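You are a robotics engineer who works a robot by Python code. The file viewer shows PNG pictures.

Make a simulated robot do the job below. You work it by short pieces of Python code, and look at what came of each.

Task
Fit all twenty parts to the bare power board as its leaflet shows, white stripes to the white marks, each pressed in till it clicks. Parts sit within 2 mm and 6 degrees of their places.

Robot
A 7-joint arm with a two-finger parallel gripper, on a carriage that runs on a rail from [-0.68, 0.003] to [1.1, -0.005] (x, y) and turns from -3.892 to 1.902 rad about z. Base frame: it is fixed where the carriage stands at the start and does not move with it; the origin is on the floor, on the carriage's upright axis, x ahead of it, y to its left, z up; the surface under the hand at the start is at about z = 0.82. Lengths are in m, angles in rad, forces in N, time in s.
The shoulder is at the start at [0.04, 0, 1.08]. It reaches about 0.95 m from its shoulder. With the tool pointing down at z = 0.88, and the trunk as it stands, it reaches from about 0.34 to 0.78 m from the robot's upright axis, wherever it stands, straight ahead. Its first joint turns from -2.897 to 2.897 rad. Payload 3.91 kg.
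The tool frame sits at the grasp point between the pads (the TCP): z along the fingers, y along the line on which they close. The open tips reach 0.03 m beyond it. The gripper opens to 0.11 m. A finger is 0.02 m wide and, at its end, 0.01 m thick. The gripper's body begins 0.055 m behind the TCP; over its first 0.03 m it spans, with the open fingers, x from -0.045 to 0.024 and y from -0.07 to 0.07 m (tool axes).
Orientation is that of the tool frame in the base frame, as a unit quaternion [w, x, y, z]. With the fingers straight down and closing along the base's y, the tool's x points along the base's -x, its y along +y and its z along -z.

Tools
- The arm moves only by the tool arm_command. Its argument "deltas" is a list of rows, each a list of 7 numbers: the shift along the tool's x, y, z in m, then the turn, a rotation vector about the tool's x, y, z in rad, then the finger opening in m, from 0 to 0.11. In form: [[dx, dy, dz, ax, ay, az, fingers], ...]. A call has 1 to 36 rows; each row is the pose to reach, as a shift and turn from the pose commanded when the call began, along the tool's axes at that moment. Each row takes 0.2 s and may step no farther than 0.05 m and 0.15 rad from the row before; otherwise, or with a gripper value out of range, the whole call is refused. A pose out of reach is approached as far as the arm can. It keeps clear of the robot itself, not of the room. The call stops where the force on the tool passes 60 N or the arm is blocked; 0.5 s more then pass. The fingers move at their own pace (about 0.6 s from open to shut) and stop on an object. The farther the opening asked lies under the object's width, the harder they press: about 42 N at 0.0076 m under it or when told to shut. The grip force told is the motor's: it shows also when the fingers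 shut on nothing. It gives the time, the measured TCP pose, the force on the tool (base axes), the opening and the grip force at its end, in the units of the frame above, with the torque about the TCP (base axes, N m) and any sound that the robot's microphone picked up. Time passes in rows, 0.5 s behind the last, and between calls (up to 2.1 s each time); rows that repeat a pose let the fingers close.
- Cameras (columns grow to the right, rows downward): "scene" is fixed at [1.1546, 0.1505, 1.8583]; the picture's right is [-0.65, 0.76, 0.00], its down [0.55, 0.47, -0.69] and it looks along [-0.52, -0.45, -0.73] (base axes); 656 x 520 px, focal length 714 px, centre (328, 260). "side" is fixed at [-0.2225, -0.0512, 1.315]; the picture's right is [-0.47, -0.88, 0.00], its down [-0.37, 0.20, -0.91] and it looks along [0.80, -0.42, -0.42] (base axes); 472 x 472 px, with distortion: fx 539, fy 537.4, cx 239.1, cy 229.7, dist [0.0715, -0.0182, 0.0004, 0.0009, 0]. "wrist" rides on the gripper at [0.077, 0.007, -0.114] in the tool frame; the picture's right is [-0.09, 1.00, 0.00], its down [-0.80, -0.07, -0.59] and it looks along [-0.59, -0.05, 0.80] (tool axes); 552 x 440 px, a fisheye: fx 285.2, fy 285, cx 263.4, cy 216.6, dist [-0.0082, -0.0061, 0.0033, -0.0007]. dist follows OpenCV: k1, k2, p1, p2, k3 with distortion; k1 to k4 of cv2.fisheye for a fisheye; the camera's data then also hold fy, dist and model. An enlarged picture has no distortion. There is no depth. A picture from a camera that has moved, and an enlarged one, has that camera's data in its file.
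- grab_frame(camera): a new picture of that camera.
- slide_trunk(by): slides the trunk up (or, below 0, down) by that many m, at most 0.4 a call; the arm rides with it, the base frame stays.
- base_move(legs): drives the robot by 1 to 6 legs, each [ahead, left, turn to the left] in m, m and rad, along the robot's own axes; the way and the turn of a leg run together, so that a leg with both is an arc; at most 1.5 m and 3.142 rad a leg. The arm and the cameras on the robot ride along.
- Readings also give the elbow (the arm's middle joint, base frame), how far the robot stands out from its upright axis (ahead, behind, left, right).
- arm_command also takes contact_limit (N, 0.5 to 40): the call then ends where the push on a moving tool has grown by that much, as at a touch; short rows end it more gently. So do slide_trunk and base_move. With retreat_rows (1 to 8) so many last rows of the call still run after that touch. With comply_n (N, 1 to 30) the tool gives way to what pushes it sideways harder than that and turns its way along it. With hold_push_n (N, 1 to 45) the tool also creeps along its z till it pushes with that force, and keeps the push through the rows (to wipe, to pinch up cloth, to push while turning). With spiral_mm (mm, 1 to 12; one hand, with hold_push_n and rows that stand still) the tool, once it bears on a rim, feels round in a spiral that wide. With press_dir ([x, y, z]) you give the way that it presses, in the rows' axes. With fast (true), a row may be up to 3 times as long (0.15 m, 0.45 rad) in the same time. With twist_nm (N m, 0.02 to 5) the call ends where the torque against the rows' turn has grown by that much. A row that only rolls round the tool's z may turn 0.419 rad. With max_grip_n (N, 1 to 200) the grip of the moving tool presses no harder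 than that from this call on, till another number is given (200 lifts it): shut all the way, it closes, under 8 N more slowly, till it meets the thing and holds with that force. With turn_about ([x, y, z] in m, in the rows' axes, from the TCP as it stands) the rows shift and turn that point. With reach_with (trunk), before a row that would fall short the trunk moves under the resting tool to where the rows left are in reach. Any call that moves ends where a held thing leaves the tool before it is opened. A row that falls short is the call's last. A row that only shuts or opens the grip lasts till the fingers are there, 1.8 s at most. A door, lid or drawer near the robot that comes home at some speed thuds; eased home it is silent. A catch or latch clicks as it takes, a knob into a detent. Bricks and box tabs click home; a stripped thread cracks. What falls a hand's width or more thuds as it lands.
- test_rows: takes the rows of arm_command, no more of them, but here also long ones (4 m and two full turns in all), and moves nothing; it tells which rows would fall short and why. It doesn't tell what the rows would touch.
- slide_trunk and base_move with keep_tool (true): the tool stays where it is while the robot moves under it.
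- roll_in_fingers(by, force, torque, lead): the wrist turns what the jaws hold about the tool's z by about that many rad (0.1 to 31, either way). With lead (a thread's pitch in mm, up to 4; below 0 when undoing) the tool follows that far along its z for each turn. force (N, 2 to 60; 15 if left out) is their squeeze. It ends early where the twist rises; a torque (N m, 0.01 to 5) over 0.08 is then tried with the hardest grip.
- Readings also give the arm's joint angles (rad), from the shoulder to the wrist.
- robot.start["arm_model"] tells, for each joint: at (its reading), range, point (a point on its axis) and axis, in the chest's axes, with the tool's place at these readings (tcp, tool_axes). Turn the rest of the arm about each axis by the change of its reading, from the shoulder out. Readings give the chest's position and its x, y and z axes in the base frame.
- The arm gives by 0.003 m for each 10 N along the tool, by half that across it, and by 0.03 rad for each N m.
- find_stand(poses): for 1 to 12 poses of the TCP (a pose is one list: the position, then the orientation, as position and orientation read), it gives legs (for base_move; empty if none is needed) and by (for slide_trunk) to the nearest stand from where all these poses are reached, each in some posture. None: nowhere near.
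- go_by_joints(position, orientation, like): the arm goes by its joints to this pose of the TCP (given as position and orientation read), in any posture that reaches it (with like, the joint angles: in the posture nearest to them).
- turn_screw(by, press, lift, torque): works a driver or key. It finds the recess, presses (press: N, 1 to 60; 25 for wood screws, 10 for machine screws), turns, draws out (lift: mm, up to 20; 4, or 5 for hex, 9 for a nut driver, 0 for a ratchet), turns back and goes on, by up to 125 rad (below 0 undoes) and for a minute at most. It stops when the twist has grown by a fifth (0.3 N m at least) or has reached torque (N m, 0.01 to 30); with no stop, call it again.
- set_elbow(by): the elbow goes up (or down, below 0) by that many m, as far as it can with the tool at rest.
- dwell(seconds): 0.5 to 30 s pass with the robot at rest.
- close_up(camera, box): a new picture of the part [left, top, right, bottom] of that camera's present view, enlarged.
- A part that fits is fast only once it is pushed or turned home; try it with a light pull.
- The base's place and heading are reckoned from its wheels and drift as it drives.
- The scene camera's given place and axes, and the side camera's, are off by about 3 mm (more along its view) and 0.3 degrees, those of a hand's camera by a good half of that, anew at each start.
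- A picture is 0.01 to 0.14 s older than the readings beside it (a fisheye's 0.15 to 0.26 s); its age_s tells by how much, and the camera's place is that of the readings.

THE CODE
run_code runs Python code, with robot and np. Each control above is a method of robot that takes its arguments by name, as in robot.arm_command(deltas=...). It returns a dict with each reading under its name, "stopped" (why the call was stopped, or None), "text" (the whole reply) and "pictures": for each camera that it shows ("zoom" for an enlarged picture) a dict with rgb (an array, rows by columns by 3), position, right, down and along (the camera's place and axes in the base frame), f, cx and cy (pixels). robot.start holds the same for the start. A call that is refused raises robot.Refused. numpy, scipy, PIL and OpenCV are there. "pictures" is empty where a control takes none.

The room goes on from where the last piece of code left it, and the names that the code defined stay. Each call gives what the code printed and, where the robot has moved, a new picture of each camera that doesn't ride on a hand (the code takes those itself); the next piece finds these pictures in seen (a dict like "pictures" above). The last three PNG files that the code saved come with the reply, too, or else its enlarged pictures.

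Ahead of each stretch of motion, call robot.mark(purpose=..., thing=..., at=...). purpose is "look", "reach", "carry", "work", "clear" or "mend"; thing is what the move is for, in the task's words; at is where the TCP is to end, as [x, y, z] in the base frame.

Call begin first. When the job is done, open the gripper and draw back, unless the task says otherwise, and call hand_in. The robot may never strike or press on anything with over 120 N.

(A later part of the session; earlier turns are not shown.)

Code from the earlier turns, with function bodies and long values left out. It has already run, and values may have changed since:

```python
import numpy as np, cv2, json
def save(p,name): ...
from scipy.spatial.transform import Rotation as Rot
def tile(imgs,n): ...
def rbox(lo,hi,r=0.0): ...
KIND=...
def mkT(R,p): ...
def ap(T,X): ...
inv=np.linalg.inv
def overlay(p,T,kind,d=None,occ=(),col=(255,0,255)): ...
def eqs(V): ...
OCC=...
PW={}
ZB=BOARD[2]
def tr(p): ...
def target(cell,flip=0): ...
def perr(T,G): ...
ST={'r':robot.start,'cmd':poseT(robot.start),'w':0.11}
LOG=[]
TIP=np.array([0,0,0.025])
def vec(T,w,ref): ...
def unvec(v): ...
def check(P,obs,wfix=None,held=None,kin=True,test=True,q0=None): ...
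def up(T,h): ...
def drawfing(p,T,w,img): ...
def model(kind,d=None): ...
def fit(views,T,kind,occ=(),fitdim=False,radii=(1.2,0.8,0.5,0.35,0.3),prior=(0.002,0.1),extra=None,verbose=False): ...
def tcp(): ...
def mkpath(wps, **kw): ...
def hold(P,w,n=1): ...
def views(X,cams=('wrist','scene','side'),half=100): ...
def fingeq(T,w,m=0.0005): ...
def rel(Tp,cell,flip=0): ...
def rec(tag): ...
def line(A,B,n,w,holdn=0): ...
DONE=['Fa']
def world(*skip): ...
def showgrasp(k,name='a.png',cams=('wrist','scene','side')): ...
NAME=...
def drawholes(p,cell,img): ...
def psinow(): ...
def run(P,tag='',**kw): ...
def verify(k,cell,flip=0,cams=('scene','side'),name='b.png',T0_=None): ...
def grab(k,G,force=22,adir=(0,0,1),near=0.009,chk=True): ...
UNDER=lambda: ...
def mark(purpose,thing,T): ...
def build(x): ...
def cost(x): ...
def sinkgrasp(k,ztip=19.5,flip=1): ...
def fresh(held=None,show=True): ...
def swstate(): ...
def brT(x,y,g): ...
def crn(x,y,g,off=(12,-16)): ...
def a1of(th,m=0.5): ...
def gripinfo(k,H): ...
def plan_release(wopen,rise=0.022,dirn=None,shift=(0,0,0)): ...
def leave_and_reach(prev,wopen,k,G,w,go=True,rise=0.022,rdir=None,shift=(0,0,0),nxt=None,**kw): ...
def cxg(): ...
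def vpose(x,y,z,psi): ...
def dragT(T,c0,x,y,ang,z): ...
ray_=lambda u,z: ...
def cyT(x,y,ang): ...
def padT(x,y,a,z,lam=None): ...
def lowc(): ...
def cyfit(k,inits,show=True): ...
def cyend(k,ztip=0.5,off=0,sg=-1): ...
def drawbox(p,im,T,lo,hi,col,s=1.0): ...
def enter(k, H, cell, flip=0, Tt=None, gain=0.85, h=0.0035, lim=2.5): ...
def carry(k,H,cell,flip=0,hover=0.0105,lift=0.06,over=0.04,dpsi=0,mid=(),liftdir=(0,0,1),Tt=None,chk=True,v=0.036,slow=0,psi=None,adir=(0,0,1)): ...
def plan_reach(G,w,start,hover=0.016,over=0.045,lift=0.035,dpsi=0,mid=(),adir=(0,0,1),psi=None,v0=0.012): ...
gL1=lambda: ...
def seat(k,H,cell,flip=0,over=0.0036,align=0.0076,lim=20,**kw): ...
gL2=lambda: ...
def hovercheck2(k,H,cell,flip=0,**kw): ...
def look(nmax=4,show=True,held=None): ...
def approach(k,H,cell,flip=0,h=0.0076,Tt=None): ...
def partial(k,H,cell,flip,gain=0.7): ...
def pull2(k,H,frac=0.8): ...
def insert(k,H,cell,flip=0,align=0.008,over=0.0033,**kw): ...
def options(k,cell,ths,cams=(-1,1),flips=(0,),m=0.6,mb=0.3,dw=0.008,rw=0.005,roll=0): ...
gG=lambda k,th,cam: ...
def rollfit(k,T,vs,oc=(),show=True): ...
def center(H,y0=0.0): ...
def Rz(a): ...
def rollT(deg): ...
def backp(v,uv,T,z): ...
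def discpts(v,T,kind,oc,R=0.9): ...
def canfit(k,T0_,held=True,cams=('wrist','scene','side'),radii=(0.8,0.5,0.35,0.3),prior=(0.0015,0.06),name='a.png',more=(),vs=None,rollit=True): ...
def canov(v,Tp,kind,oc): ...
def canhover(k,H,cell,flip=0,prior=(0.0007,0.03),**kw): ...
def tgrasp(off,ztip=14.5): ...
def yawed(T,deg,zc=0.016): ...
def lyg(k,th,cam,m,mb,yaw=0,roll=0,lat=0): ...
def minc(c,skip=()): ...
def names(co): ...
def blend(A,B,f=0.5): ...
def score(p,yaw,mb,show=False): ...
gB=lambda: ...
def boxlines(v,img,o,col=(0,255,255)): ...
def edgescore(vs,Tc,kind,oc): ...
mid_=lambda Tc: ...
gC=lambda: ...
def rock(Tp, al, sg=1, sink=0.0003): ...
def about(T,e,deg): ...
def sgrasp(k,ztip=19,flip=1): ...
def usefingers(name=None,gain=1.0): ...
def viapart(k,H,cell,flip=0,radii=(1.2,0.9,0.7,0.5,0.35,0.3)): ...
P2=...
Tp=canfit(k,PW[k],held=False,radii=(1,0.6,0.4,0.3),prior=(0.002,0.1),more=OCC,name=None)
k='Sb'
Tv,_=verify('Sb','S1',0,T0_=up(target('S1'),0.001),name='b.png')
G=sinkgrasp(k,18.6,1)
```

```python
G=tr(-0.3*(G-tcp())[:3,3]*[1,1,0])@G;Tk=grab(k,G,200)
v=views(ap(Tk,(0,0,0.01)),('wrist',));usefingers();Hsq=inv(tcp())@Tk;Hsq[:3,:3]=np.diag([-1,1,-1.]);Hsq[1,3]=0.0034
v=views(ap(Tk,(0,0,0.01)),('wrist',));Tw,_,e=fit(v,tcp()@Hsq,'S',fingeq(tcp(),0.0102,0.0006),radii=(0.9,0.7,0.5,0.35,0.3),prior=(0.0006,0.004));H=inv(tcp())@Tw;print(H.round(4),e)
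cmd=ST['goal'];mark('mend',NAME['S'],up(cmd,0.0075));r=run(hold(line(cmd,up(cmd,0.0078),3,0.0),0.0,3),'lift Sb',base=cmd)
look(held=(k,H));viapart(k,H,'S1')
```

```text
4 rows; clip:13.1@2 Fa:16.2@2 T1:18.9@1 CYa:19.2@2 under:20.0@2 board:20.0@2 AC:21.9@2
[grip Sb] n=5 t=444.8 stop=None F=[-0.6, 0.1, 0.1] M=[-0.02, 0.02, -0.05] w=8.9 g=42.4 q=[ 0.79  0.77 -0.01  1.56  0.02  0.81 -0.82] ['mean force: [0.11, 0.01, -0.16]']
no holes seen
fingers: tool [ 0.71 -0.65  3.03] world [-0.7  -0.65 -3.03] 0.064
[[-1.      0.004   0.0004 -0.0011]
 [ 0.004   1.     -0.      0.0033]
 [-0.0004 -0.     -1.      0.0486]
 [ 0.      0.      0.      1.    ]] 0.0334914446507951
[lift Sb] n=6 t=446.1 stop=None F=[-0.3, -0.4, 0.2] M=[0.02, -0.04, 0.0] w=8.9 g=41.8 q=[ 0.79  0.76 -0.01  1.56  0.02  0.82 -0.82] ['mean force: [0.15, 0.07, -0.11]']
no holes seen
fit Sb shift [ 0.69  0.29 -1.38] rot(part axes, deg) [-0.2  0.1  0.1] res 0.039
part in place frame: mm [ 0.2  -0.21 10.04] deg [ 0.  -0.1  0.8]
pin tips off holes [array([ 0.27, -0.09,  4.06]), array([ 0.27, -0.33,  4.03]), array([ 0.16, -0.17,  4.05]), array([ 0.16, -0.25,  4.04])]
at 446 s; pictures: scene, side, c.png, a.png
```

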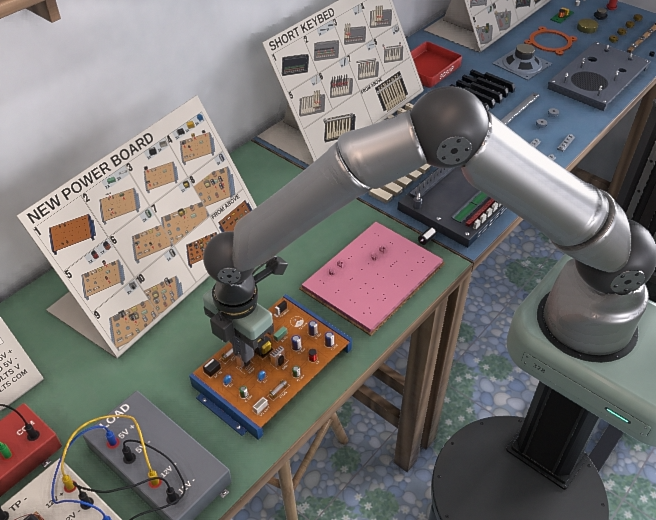

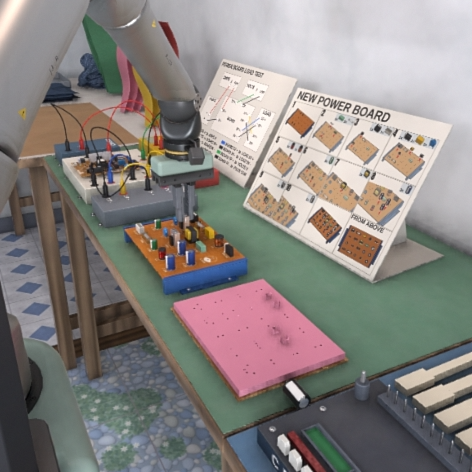

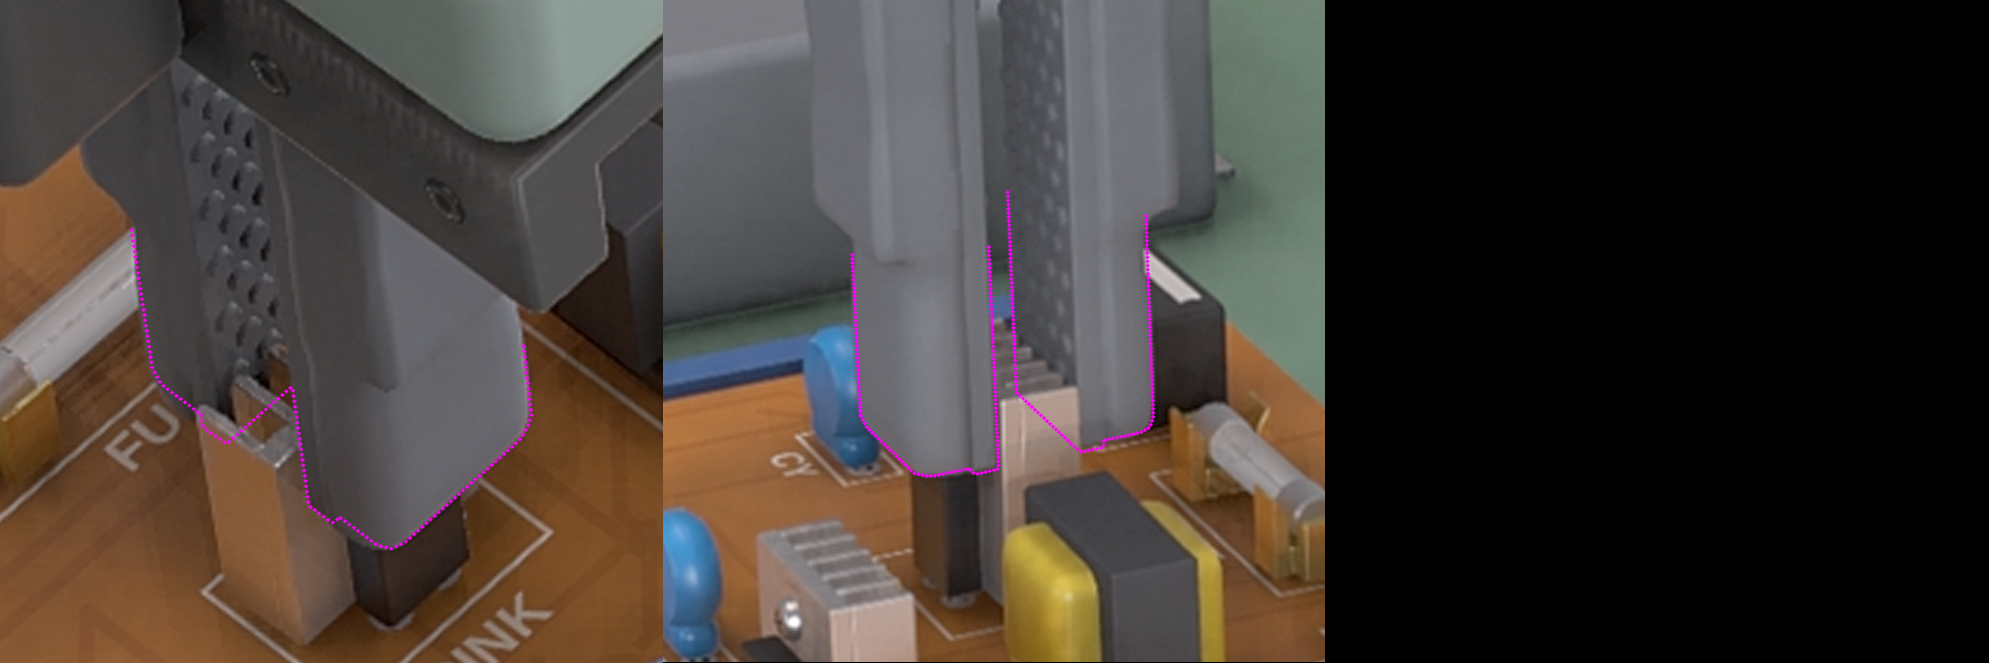

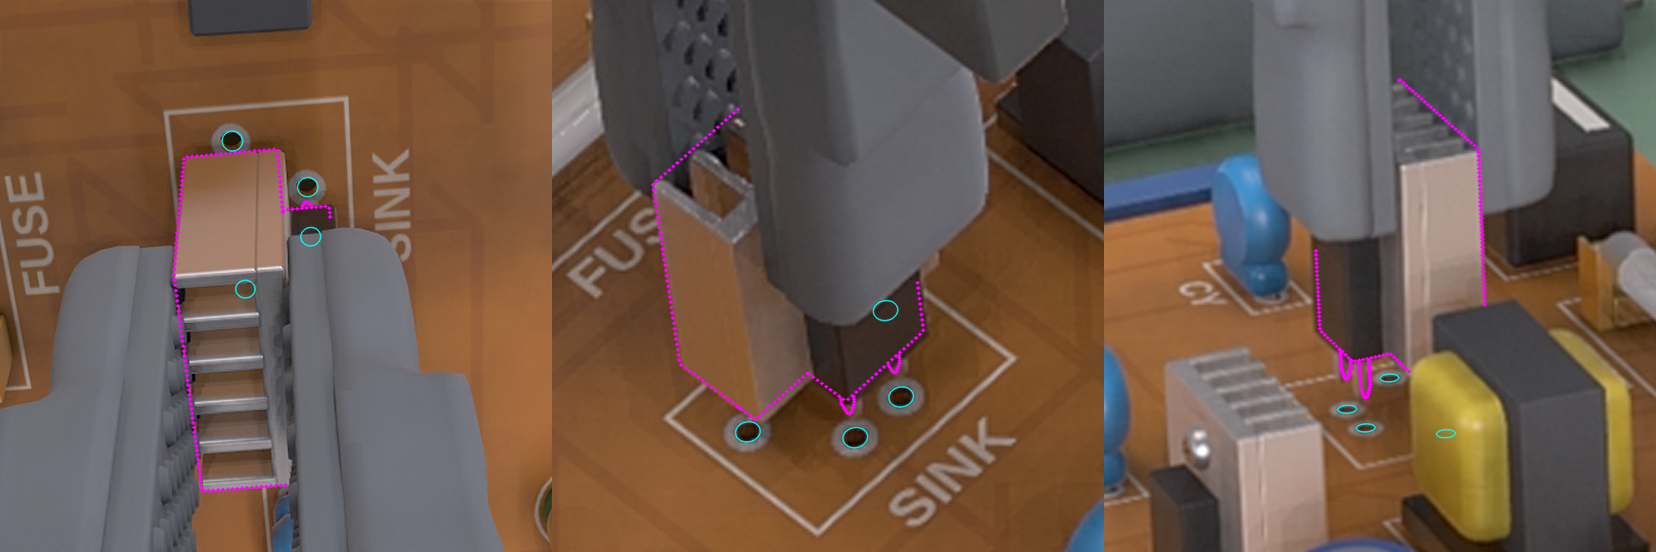

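```python
Tt=partial(k,H,'S1',0,0.5);D=inv(target('S1'))@tcp()@H;D[:3,3]=0;Tt=Tt@blend(np.eye(4),D,0.6)
ok=seat(k,H,'S1',0,over=0.0052,align=0.0078,lim=20,Tt=Tt)
Tv,_=verify('Sb','S1',0,T0_=up(target('S1'),0.0005),name='b.png');ST['purpose']=None
```

```text
[insert Sb] n=10 t=448.3 stop=None F=[-6.2, 2.7, 14.9] M=[0.02, 0.02, 0.03] w=8.9 g=41.9 q=[ 0.78  0.78 -0.02  1.56  0.02  0.81 -0.81] ['mean force: [-5.87, 2.09, 13.28]', 'heard: snap']
13.3 N -> ease off 4.6 mm
[ease Sb] n=4 t=449.2 stop=None F=[-2.5, 0.1, 2.5] M=[-0.03, -0.05, 0.04] w=8.9 g=41.5 q=[ 0.78  0.77 -0.02  1.56  0.02  0.81 -0.81] []
no holes seen
part in place frame: mm [-0.6  -1.19  1.26] deg [-0.1 -0.   0. ]
SEATED
part in place frame: mm [ 0.24 -0.03  0.19] deg [ 0.9 -0.3  0.9]
at 449 s; pictures: scene, side, a.png, b.png
```

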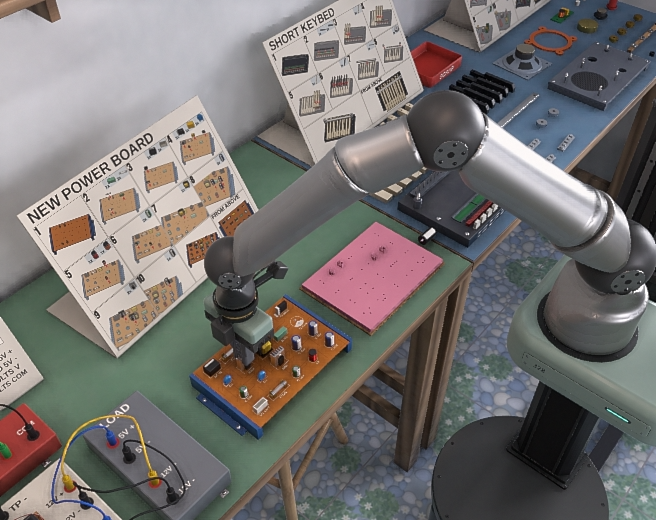

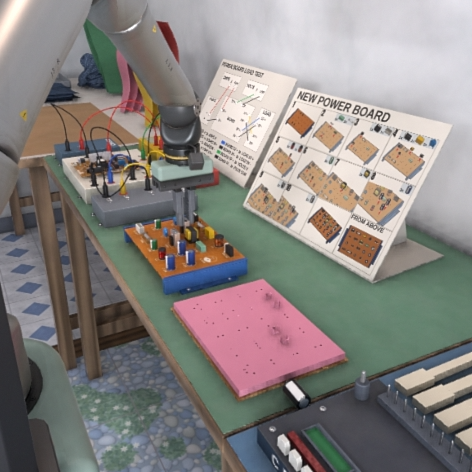

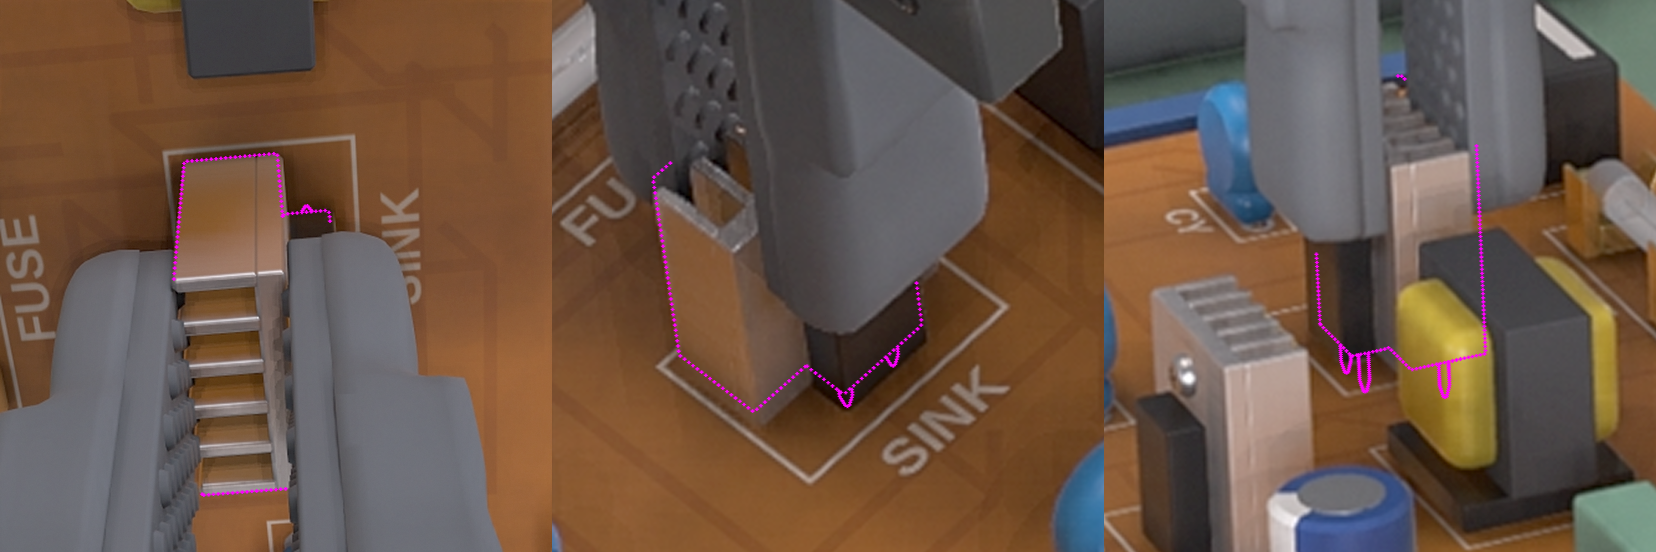

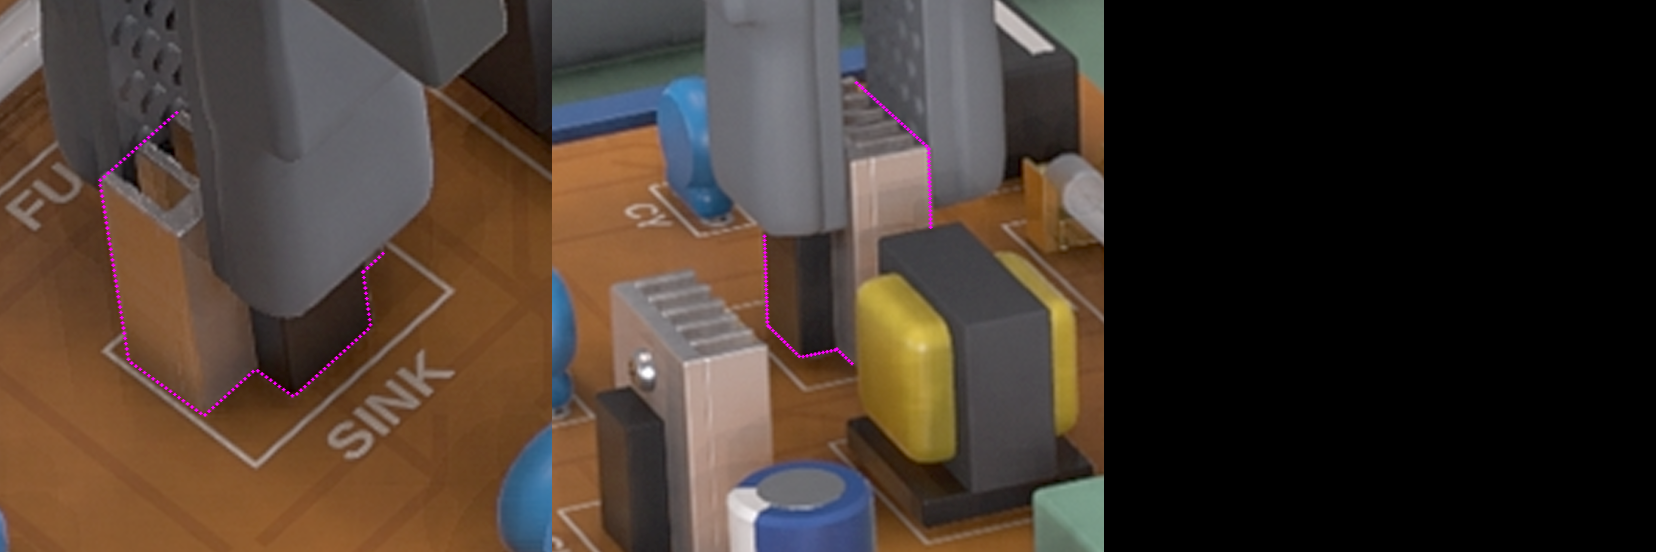

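```python
def letgo(k,w):
    cmd=ST['goal'];mark('clear',NAME[KIND[k]],cmd);s=vec(cmd,w,psinow());r=run(np.vstack([s,s]),'open',base=cmd)
    return 'pop' not in r['text'] and r['gripper_width']>w-0.002
ok=letgo('Sb',0.017);print(ok)
if ok:
    k='K';G,Hh=lyg(k,35,1,13,2.0);cmd=ST['goal'];s=vec(cmd,0.017,psinow())
    P1=mkpath([dict(T=up(cmd,0.016),w=0.017)],start=s,v0=0.003,vend=0.014);P2=plan_reach(G,0.034,P1[-1],hover=0.014,lift=0.025,over=0.05,psi=-0.04,adir=(0.1,0,1))
    check(np.vstack([P1,P2]),world('Sb'))
    mark('clear',NAME['S'],unvec(P1[-1]));r=run(P1,'rise',base=cmd)
    if not r['stopped'] and 'pop' not in r['text']:
        mark('reach',NAME['K'],G);r=run(P2,'to K',base=ST['goal']);look();rec('hover K')
        Tv,_=verify('Sb','S1',0)
        Tp=canfit(k,PW[k],held=False,radii=(1,0.6,0.4,0.3),prior=(0.002,0.1),more=OCC,name=None);print(Tp.round(4))
        save(tile([drawfing(v,tcp(),ST['r']['gripper_width'],canov(v,Tp,'K',ST['oc'])) for v in ST['vs']],3),'a.png')
```

```text
[open] n=2 t=450.2 stop=None F=[0.4, -0.8, 0.9] M=[0.0, 0.0, 0.02] w=17.2 g=0.3 q=[ 0.78  0.78 -0.02  1.56  0.02  0.81 -0.81] ['mean force: [-0.61, 0.4, 0.33]', 'heard: pop']
False
at 450 s; pictures: scene, side
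```

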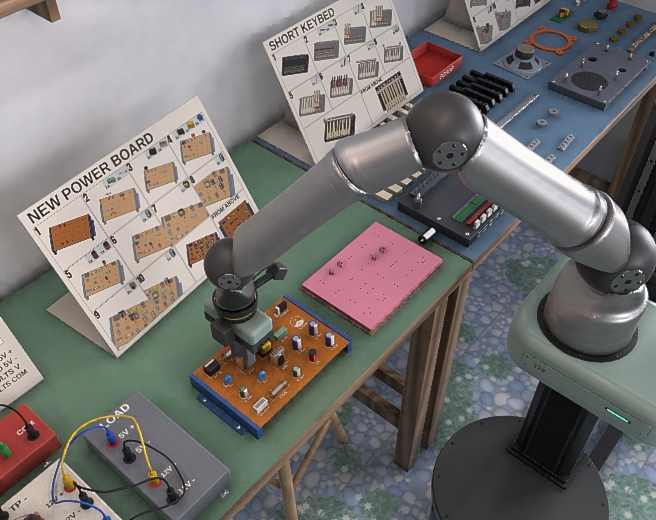

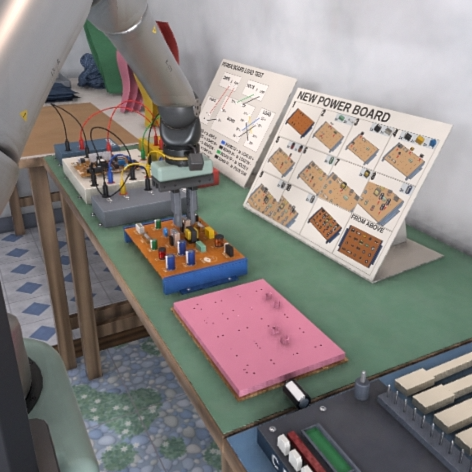

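```python
k='Sb';DONE.remove(k);ST['purpose']='mend'
Tv,_=verify('Sb','S1',0,T0_=up(target('S1'),0.001),name='b.png');PW[k]=Tv
L=[]
for l in LOG:
    tag=l[0] if not isinstance(l,dict) else l.get('tag');rr=[x for x in (l if not isinstance(l,dict) else l.values()) if isinstance(x,dict)];rr=rr[0] if rr else l;L.append((tag,rr))
for i,(tag,rr) in enumerate(L):
    t=rr.get('text','');h=[x for x in t.split('\n') if x.startswith('heard') or x.startswith('mean')]
    if any(s in str(tag) for s in('insert','ease','pull','press','release','open','enter','seat','lift')) or 'heard' in t:
        print(tag,rr['time'],'z %.1f'%(rr['position'][2]*1000),rr['ft_force'],rr['moment'],'w%.1f g%.0f'%(rr['gripper_width']*1000,rr['grasp_force']),h)
```

```text
, -2.2, -0.4] [-0.09, -0.06, 0.02] w5.5 g21 ['mean force: [1.66, -2.21, 0.08]']
pull Fa 16.1 z 883.1 [1.3, -2.4, -1.8] [-0.08, -0.11, 0.01] w5.5 g22 ['mean force: [1.78, -2.43, -2.22]']
release 17.4 z 906.5 [0.3, -0.4, 0.3] [0.05, -0.04, 0.02] w13.5 g0 []
insert Fb 28.6 z 885.2 [0.6, 1.0, 6.9] [0.01, -0.06, 0.03] w5.4 g17 ['mean force: [-0.15, -0.21, 7.63]', 'heard: snap']
pull Fb 29.7 z 885.3 [2.8, -2.6, -3.2] [-0.05, -0.02, -0.01] w5.4 g17 ['mean force: [1.97, -2.17, -2.49]']
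release 31.0 z 910.4 [-0.1, 0.8, -0.4] [0.01, -0.05, 0.01] w13.4 g0 []
insert R 44.4 z 884.7 [-0.3, 0.0, 3.9] [0.12, 0.02, 0.0] w24.9 g20 ['mean force: [-0.18, 0.27, 3.5]']
press R 45.7 z 878.5 [-0.1, 1.4, 7.7] [0.23, -0.03, -0.02] w24.9 g20 ['mean force: [0.41, 1.53, 7.06]', 'heard: snap']
pull R 46.8 z 881.0 [-0.5, 0.5, -5.7] [-0.15, 0.0, -0.01] w24.9 g20 ['mean force: [-0.07, 0.04, -6.35]']
press R 48.1 z 879.1 [-1.5, 1.5, 5.7] [0.17, 0.02, 0.02] w24.9 g20 ['mean force: [-1.2, 0.24, 5.89]']
press R 49.2 z 878.6 [-0.1, 1.4, 13.2] [0.37, 0.01, 0.04] w24.9 g20 ['mean force: [0.18, 0.73, 12.84]']
lift R 50.9 z 887.4 [-0.6, -0.2, 0.0] [0.02, -0.02, 0.0] w24.9 g20 ['mean force: [0.3, 0.09, 0.1]', 'heard: pop']
insert R 52.8 z 879.9 [-0.2, 0.3, 12.0] [0.31, -0.02, 0.04] w24.9 g20 ['mean force: [0.74, 1.29, 11.65]', 'heard: snap']
pull R 53.7 z 880.1 [0.4, 0.0, 3.0] [0.05, -0.01, -0.01] w24.9 g20 ['mean force: [0.31, 0.06, 2.52]']
pull R 54.4 z 880.2 [0.2, 0.1, -0.5] [-0.04, -0.03, 0.01] w24.9 g19 ['mean force: [0.09, 0.24, 0.02]']
release 55.7 z 902.7 [-0.1, -0.7, 0.4] [0.0, 0.02, 0.0] w31.1 g0 []
insert AC 92.4 z 886.9 [-0.2, 2.5, 12.6] [0.03, -0.08, 0.02] w24.0 g42 ['mean force: [-0.2, 2.28, 13.41]', 'heard: snap']
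pull AC 93.5 z 886.9 [0.1, 1.3, -3.5] [0.0, -0.16, 0.04] w24.0 g42 ['mean force: [0.9, 1.86, -0.57]']
release 94.6 z 908.3 [-0.1, -0.7, -0.1] [0.0, 0.02, -0.02] w26.9 g0 ['heard: pop']
insert DC 109.4 z 877.9 [-0.1, -2.6, 8.3] [-0.16, -0.01, 0.01] w23.0 g20 ['mean force: [0.22, -1.71, 8.38]', 'heard: snap']
pull DC 110.5 z 878.1 [3.4, -5.1, -2.7] [-0.04, -0.1, 0.06] w23.0 g20 ['mean force: [3.24, -4.25, -2.76]']
release 112.0 z 899.2 [0.2, 0.1, 0.7] [0.04, -0.02, -0.01] w26.9 g0 []
lift AC 121.4 z 895.3 [-0.3, -1.1, -0.6] [-0.02, 0.01, 0.02] w16.9 g28 ['mean force: [-0.02, 0.08, -0.38]']
insert AC 123.7 z 886.6 [-0.8, 1.2, 9.0] [0.01, 0.22, -0.01] w16.9 g28 ['mean force: [0.13, 1.27, 8.18]', 'heard: snap']
pull AC 124.8 z 886.6 [3.4, -1.1, 2.3] [-0.11, 0.2, 0.03] w16.9 g28 ['mean force: [2.56, -1.39, 1.94]']
release 126.5 z 908.3 [0.3, -0.3, 0.0] [0.03, -0.03, -0.02] w26.0 g0 []
release 135.7 z 894.7 [0.4, 0.1, 0.1] [0.02, 0.02, -0.01] w25.5 g0 []
enter 144.0 z 893.7 [0.2, 0.1, 0.8] [0.01, 0.03, -0.01] w110.0 g0 ['mean force: [0.0, -0.31, 0.3]']
insert BR 170.9 z 877.9 [-0.9, 1.8, 16.0] [0.35, 0.0, 0.02] w23.1 g24 ['mean force: [-0.56, 1.34, 15.12]', 'heard: snap']
pull BR 172.0 z 880.4 [0.2, 0.4, -0.8] [-0.01, 0.01, 0.03] w23.1 g24 ['mean force: [0.27, -0.28, -0.61]', 'heard: pop']
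lift BR 173.1 z 886.9 [-0.6, 0.5, 0.3] [-0.02, 0.04, 0.04] w23.1 g24 ['mean force: [0.06, -0.12, 0.12]']
insert BR 175.0 z 877.8 [-0.4, -1.1, 13.2] [0.25, 0.03, 0.0] w23.1 g24 ['mean force: [1.39, -1.24, 12.38]', 'heard: snap']
pull BR 176.1 z 878.0 [-2.0, -1.8, -0.1] [0.0, 0.11, 0.0] w23.1 g24 ['mean force: [-1.75, -1.58, 0.43]']
release 178.0 z 901.1 [-0.3, 0.9, 1.0] [-0.03, -0.03, 0.02] w27.8 g0 []
insert CX 192.0 z 878.7 [-1.7, -0.2, 9.2] [-0.18, -0.04, 0.1] w20.8 g20 ['mean force: [-1.01, 0.31, 8.82]', 'heard: snap']
pull CX 193.1 z 878.8 [-1.8, -2.4, 0.3] [-0.08, -0.03, 0.1] w20.8 g20 ['mean force: [-1.79, -1.97, 0.64]']
release 194.7 z 900.6 [-0.4, 0.1, 0.3] [0.04, -0.06, 0.0] w25.1 g0 []
release 222.9 z 874.7 [0.8, 0.1, -0.2] [0.02, 0.0, 0.0] w28.5 g0 []
insert CYb 236.1 z 880.9 [-2.6, 0.1, 10.4] [-0.19, 0.14, -0.06] w13.5 g16 ['mean force: [-2.41, -0.93, 10.54]', 'heard: snap']
pull CYb 237.2 z 881.1 [-0.3, 0.0, -0.6] [-0.02, -0.01, 0.02] w13.5 g16 ['mean force: [0.64, -0.2, 0.19]']
release 238.9 z 903.5 [0.5, 0.6, -0.2] [0.01, 0.03, 0.0] w20.9 g0 []
enter CYa 258.8 z 886.9 [0.1, 0.6, -0.4] [0.04, -0.02, 0.02] w13.7 g20 []
enter CYa 260.2 z 886.0 [0.6, -0.8, -0.4] [-0.04, 0.02, 0.01] w13.7 g20 []
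press CYa 261.7 z 881.5 [-0.8, 1.5, 7.3] [-0.12, 0.08, -0.01] w13.7 g21 ['mean force: [-1.26, 0.58, 7.84]', 'heard: snap']
pull CYa 262.8 z 881.6 [2.4, 2.0, -2.5] [0.11, -0.05, 0.01] w13.7 g20 ['mean force: [2.01, 1.38, -2.63]']
release 264.9 z 902.2 [-0.1, -0.2, 0.0] [0.01, -0.01, 0.0] w23.7 g0 []
insert L1 279.1 z 879.2 [-0.8, 0.7, 7.7] [0.13, 0.11, 0.07] w16.6 g20 ['mean force: [-0.92, 0.2, 8.17]', 'heard: snap']
pull L1 280.2 z 879.4 [-2.5, -3.3, -0.7] [-0.01, 0.08, 0.05] w16.6 g20 ['mean force: [-1.84, -1.8, 0.02]']
release 281.9 z 901.2 [0.9, -0.3, 1.0] [0.01, 0.01, -0.02] w22.6 g0 []
insert L2 295.1 z 876.7 [1.0, 2.1, 9.0] [-0.22, -0.05, 0.04] w12.8 g21 ['mean force: [0.43, 0.46, 9.68]', 'heard: snap']
pull L2 296.2 z 878.2 [1.9, 0.0, -0.6] [0.02, -0.12, 0.09] w12.8 g20 ['mean force: [1.9, 0.36, -2.09]', 'heard: pop']
lift L2 297.5 z 884.4 [0.4, 0.0, -0.4] [-0.01, 0.0, -0.02] w12.8 g21 ['mean force: [0.23, -0.11, -0.36]']
insert L2 299.3 z 876.0 [-2.3, 1.8, 11.6] [-0.25, 0.02, -0.02] w12.8 g21 ['mean force: [-1.44, 2.65, 12.58]', 'heard: snap']
ease L2 300.2 z 876.1 [-0.3, 0.0, 2.8] [-0.14, -0.09, -0.02] w12.8 g21 []
release 301.9 z 899.4 [-0.4, -0.6, 0.4] [0.0, 0.02, -0.03] w21.7 g0 []
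insert Gb 315.2 z 878.3 [-0.2, -3.3, 7.2] [-0.05, 0.17, 0.04] w11.5 g19 ['mean force: [-0.96, -2.59, 7.1]', 'heard: snap']
ease Gb 316.1 z 878.3 [-3.6, 0.2, -2.3] [0.01, 0.03, 0.0] w11.5 g19 []
release 318.2 z 904.3 [0.3, 0.1, -0.2] [-0.03, 0.0, -0.01] w18.6 g0 []
insert Ga 332.9 z 880.1 [-0.6, -0.5, 6.6] [-0.12, 0.11, 0.01] w11.2 g19 ['mean force: [0.04, -0.34, 6.6]', 'heard: snap']
ease Ga 333.8 z 880.1 [-0.8, -1.7, 3.8] [-0.13, 0.1, 0.02] w11.2 g20 []
release 335.5 z 903.9 [0.5, -0.3, 0.4] [-0.02, 0.0, -0.01] w17.3 g0 []
insert T1 349.7 z 894.7 [-5.5, 3.6, 13.0] [0.15, -0.3, 0.03] w26.8 g33 ['mean force: [-5.09, 2.6, 11.6]', 'heard: snap']
ease T1 350.6 z 894.7 [-2.7, 1.5, 4.2] [0.04, -0.2, 0.05] w26.8 g34 []
release 352.7 z 914.1 [-1.0, 0.5, -0.8] [0.01, 0.04, 0.0] w32.7 g0 []
insert Ba 367.1 z 883.8 [-0.8, 1.2, 11.1] [0.11, 0.21, 0.0] w14.7 g21 ['mean force: [-0.17, 1.25, 11.3]', 'heard: snap']
ease Ba 368.0 z 883.9 [-0.4, -0.2, 2.0] [0.06, 0.08, -0.01] w14.7 g22 []
release 369.7 z 905.8 [0.6, -0.5, 0.2] [0.02, -0.03, 0.03] w20.5 g0 []
insert Bb 388.7 z 880.8 [-1.1, -1.8, 13.7] [-0.14, 0.31, 0.12] w14.6 g24 ['mean force: [0.08, -2.21, 13.76]', 'heard: snap']
ease Bb 389.6 z 880.9 [-1.2, -1.5, 4.4] [-0.01, 0.16, 0.1] w14.6 g25 []
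release 392.0 z 904.7 [-0.5, 0.0, -0.6] [0.01, -0.03, -0.05] w20.7 g0 []
insert Bc 412.8 z 896.4 [-0.6, 0.9, 10.8] [0.09, 0.0, 0.02] w14.3 g42 ['mean force: [-0.85, 0.43, 11.2]', 'heard: snap']
ease Bc 413.7 z 896.4 [-1.8, -1.1, 3.5] [0.02, 0.0, -0.03] w14.3 g42 []
release 415.4 z 912.3 [0.8, 0.2, -0.2] [0.01, -0.01, -0.04] w21.4 g0 []
insert Sa 427.5 z 899.2 [-2.3, 0.4, 12.8] [0.13, 0.06, 0.03] w9.3 g42 ['mean force: [-2.71, -0.32, 12.29]', 'heard: snap']
ease Sa 428.4 z 899.2 [-0.5, 0.0, 0.2] [0.01, -0.02, 0.02] w9.3 g42 []
release 430.3 z 911.8 [0.5, 0.1, 1.2] [0.02, -0.01, 0.02] w15.2 g0 []
insert Sb 440.9 z 898.2 [-3.1, 3.6, 14.6] [0.23, 0.11, 0.03] w9.2 g42 ['mean force: [-3.14, 3.02, 13.86]', 'heard: snap']
ease Sb 441.8 z 898.2 [0.1, -1.3, 2.9] [0.06, -0.02, 0.03] w9.2 g41 []
release 443.5 z 913.8 [0.5, 0.6, -0.3] [-0.02, 0.02, -0.01] w17.1 g0 ['heard: pop']
lift Sb 446.1 z 907.7 [-0.3, -0.4, 0.2] [0.02, -0.04, 0.0] w8.9 g42 ['mean force: [0.15, 0.07, -0.11]']
insert Sb 448.3 z 898.4 [-6.2, 2.7, 14.9] [0.02, 0.02, 0.03] w8.9 g42 ['mean force: [-5.87, 2.09, 13.28]', 'heard: snap']
ease Sb 449.2 z 898.4 [-2.5, 0.1, 2.5] [-0.03, -0.05, 0.04] w8.9 g42 []
open 450.2 z 897.7 [0.4, -0.8, 0.9] [0.0, 0.0, 0.02] w17.2 g0 ['mean force: [-0.61, 0.4, 0.33]', 'heard: pop']
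at 450 s; pictures: b.png
```

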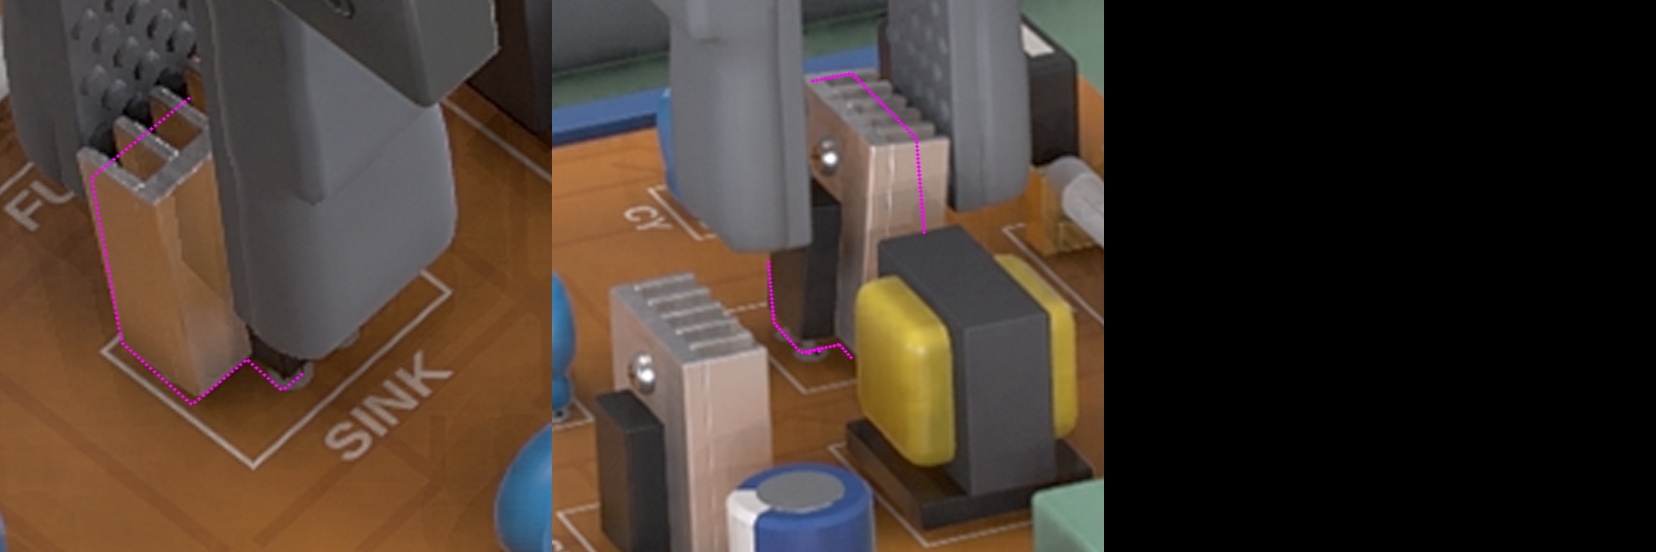

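```python
look();usefingers();T=tcp();vsB=views(ap(target('S1'),(0,0,0.012)));oc=fingeq(T,0.018,0.0006)+[eqs(ap(T_,v)) for kk,T_ in PW.items() if T_ is not None and kk!='Sb' for v in model(KIND[kk])[0][:model(KIND[kk])[2]]]+[eqs(rbox((0.53,-0.48,0.84),(0.78,-0.31,ZB-0.0002)))];cands=[]
for tilt in(3,6,9):
    for dz in(0.0015,0.003):
        Tc,_,_=fit(vsB,target('S1')@tr((0,0,dz))@mkT(Rot.from_rotvec([np.radians(tilt),0,0]).as_matrix(),(0,0,0)),'S',oc,radii=(1.2,0.8,0.5,0.35,0.3),prior=(0.003,0.15));cands.append((edgescore(vsB,Tc,'S',oc),Tc));print(round(cands[-1][0],3),end=' ');rel(Tc,'S1')
Tv=max(cands,key=lambda t:t[0])[1];PW[k]=Tv;print('hand in place frame',(ap(inv(target('S1'))@T,TIP)*1000).round(2))
save(tile([drawholes(v,'S1',overlay(v,Tv,'S',None,oc)) for v in vsB],3),'a.png')
```

```text
no holes seen
fingers: tool [-0.14 -0.03  0.39] world [ 0.14 -0.03 -0.39] 0.049
0.594 part in place frame: mm [ 0.1  -0.18  2.19] deg [ 6.4 -0.5  0.5]
0.601 part in place frame: mm [ 0.1  -0.16  2.22] deg [ 6.6 -0.6  0.7]
0.599 part in place frame: mm [ 0.07 -0.15  2.24] deg [ 6.7 -0.6  0.8]
0.599 part in place frame: mm [ 0.08 -0.15  2.25] deg [ 6.8 -0.6  0.8]
0.598 part in place frame: mm [ 0.08 -0.14  2.26] deg [ 6.8 -0.6  0.8]
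0.595 part in place frame: mm [ 0.07 -0.14  2.27] deg [ 6.9 -0.6  0.8]
hand in place frame [ 0.01 -3.79 22.53]
at 450 s; pictures: c.png, a.png
```

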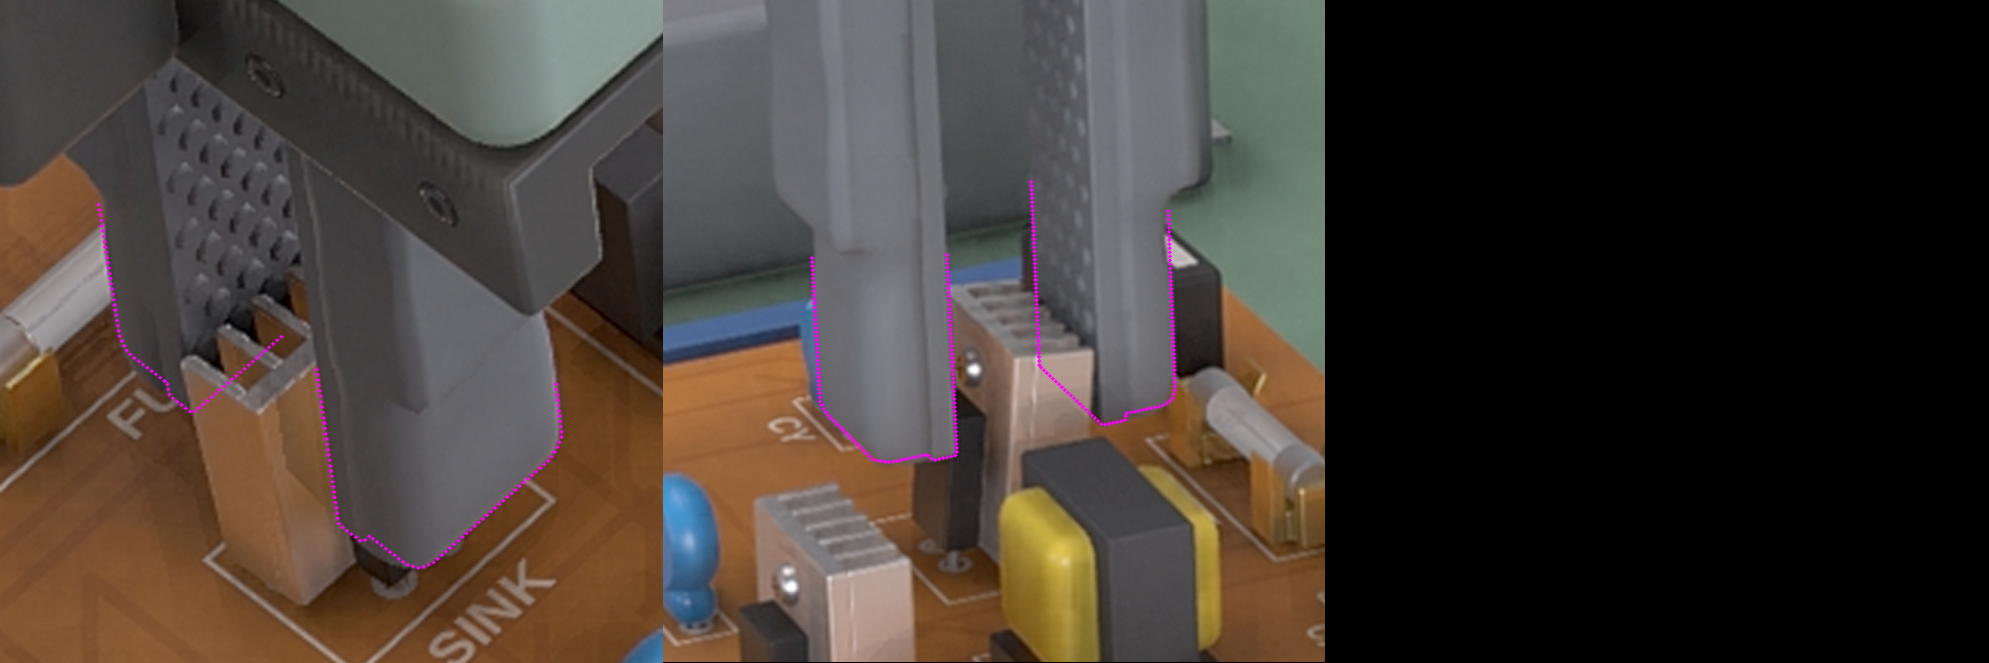

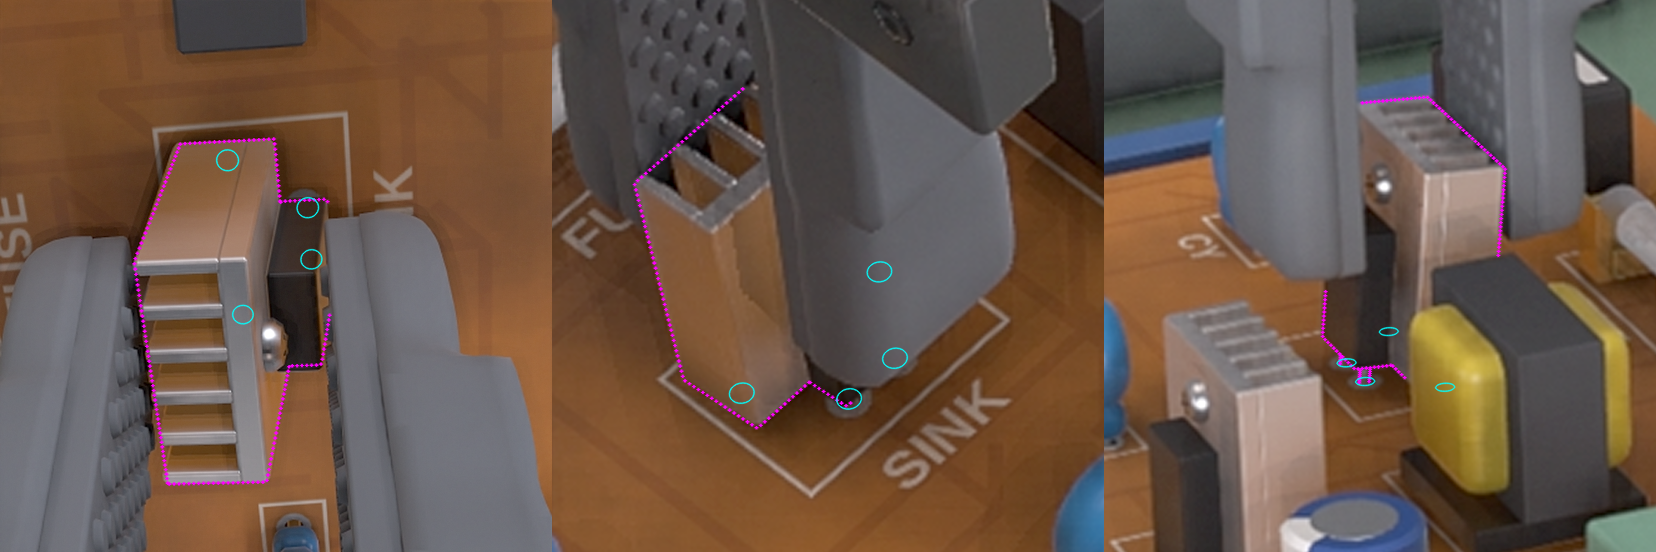

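```python
cmd=ST['goal'];G=tr((0,0.0002,0.0036))@cmd;mark('mend',NAME['S'],G)
P=hold(hold(line(cmd,G,2,0.017),0.017,1),0.0,1);r=run(P,'regrip Sb',base=cmd,max_grip_n=28);PW[k]=None
look();usefingers();Tk=up(target('S1'),0.002);Hsq=inv(tcp())@Tk;Hsq[:3,:3]=np.diag([-1,1,-1.]);Hsq[1,3]=0.0034;print(Hsq[:3,3])
v=views(ap(Tk,(0,0,0.01)),('wrist',));Tw,_,e=fit(v,tcp()@Hsq,'S',fingeq(tcp(),0.0102,0.0006),radii=(1.2,0.9,0.7,0.5,0.35,0.3),prior=(0.001,0.01));H=inv(tcp())@Tw;print(H.round(4),e)
if 0.0085<r['gripper_width']<0.0105:
    cmd=ST['goal'];mark('mend',NAME['S'],up(cmd,0.0055));r=run(hold(line(cmd,up(cmd,0.0058),3,0.0),0.0,3),'lift Sb',base=cmd)
    look(held=(k,H))
viapart(k,H,'S1')
```

```text
[regrip Sb] n=4 t=451.9 stop=None F=[0.2, 0.7, -1.0] M=[0.02, -0.01, 0.03] w=9.5 g=26.5 q=[ 0.78  0.77 -0.02  1.56  0.02  0.81 -0.81] ['mean force: [0.05, -0.14, -0.08]']
no holes seen
fingers: tool [ 0.95 -0.47  0.53] world [-0.95 -0.46 -0.53] 0.055
[0.0003 0.0034 0.0492]
[[-0.9999  0.0164 -0.     -0.    ]
 [ 0.0164  0.9999 -0.0007  0.0033]
 [ 0.     -0.0007 -1.      0.0497]
 [ 0.      0.      0.      1.    ]] 0.04421031173427985
[lift Sb] n=6 t=453.2 stop=None F=[0.8, 1.0, -0.4] M=[-0.01, 0.02, 0.02] w=9.5 g=26.3 q=[ 0.78  0.76 -0.02  1.56  0.02  0.82 -0.81] ['mean force: [0.27, -0.05, 0.19]']
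no holes seen
fit Sb shift [-0.76 -0.26 -0.95] rot(part axes, deg) [-0.3 -0.2 -0.4] res 0.068
part in place frame: mm [-0.98 -0.37  7.96] deg [-0.3 -0.4  0.6]
pin tips off holes [array([-0.91, -0.31,  2.04]), array([-0.9 , -0.49,  1.93]), array([-0.98, -0.37,  1.96]), array([-0.98, -0.43,  1.93])]
at 453 s; pictures: scene, side, c.png, a.png
```

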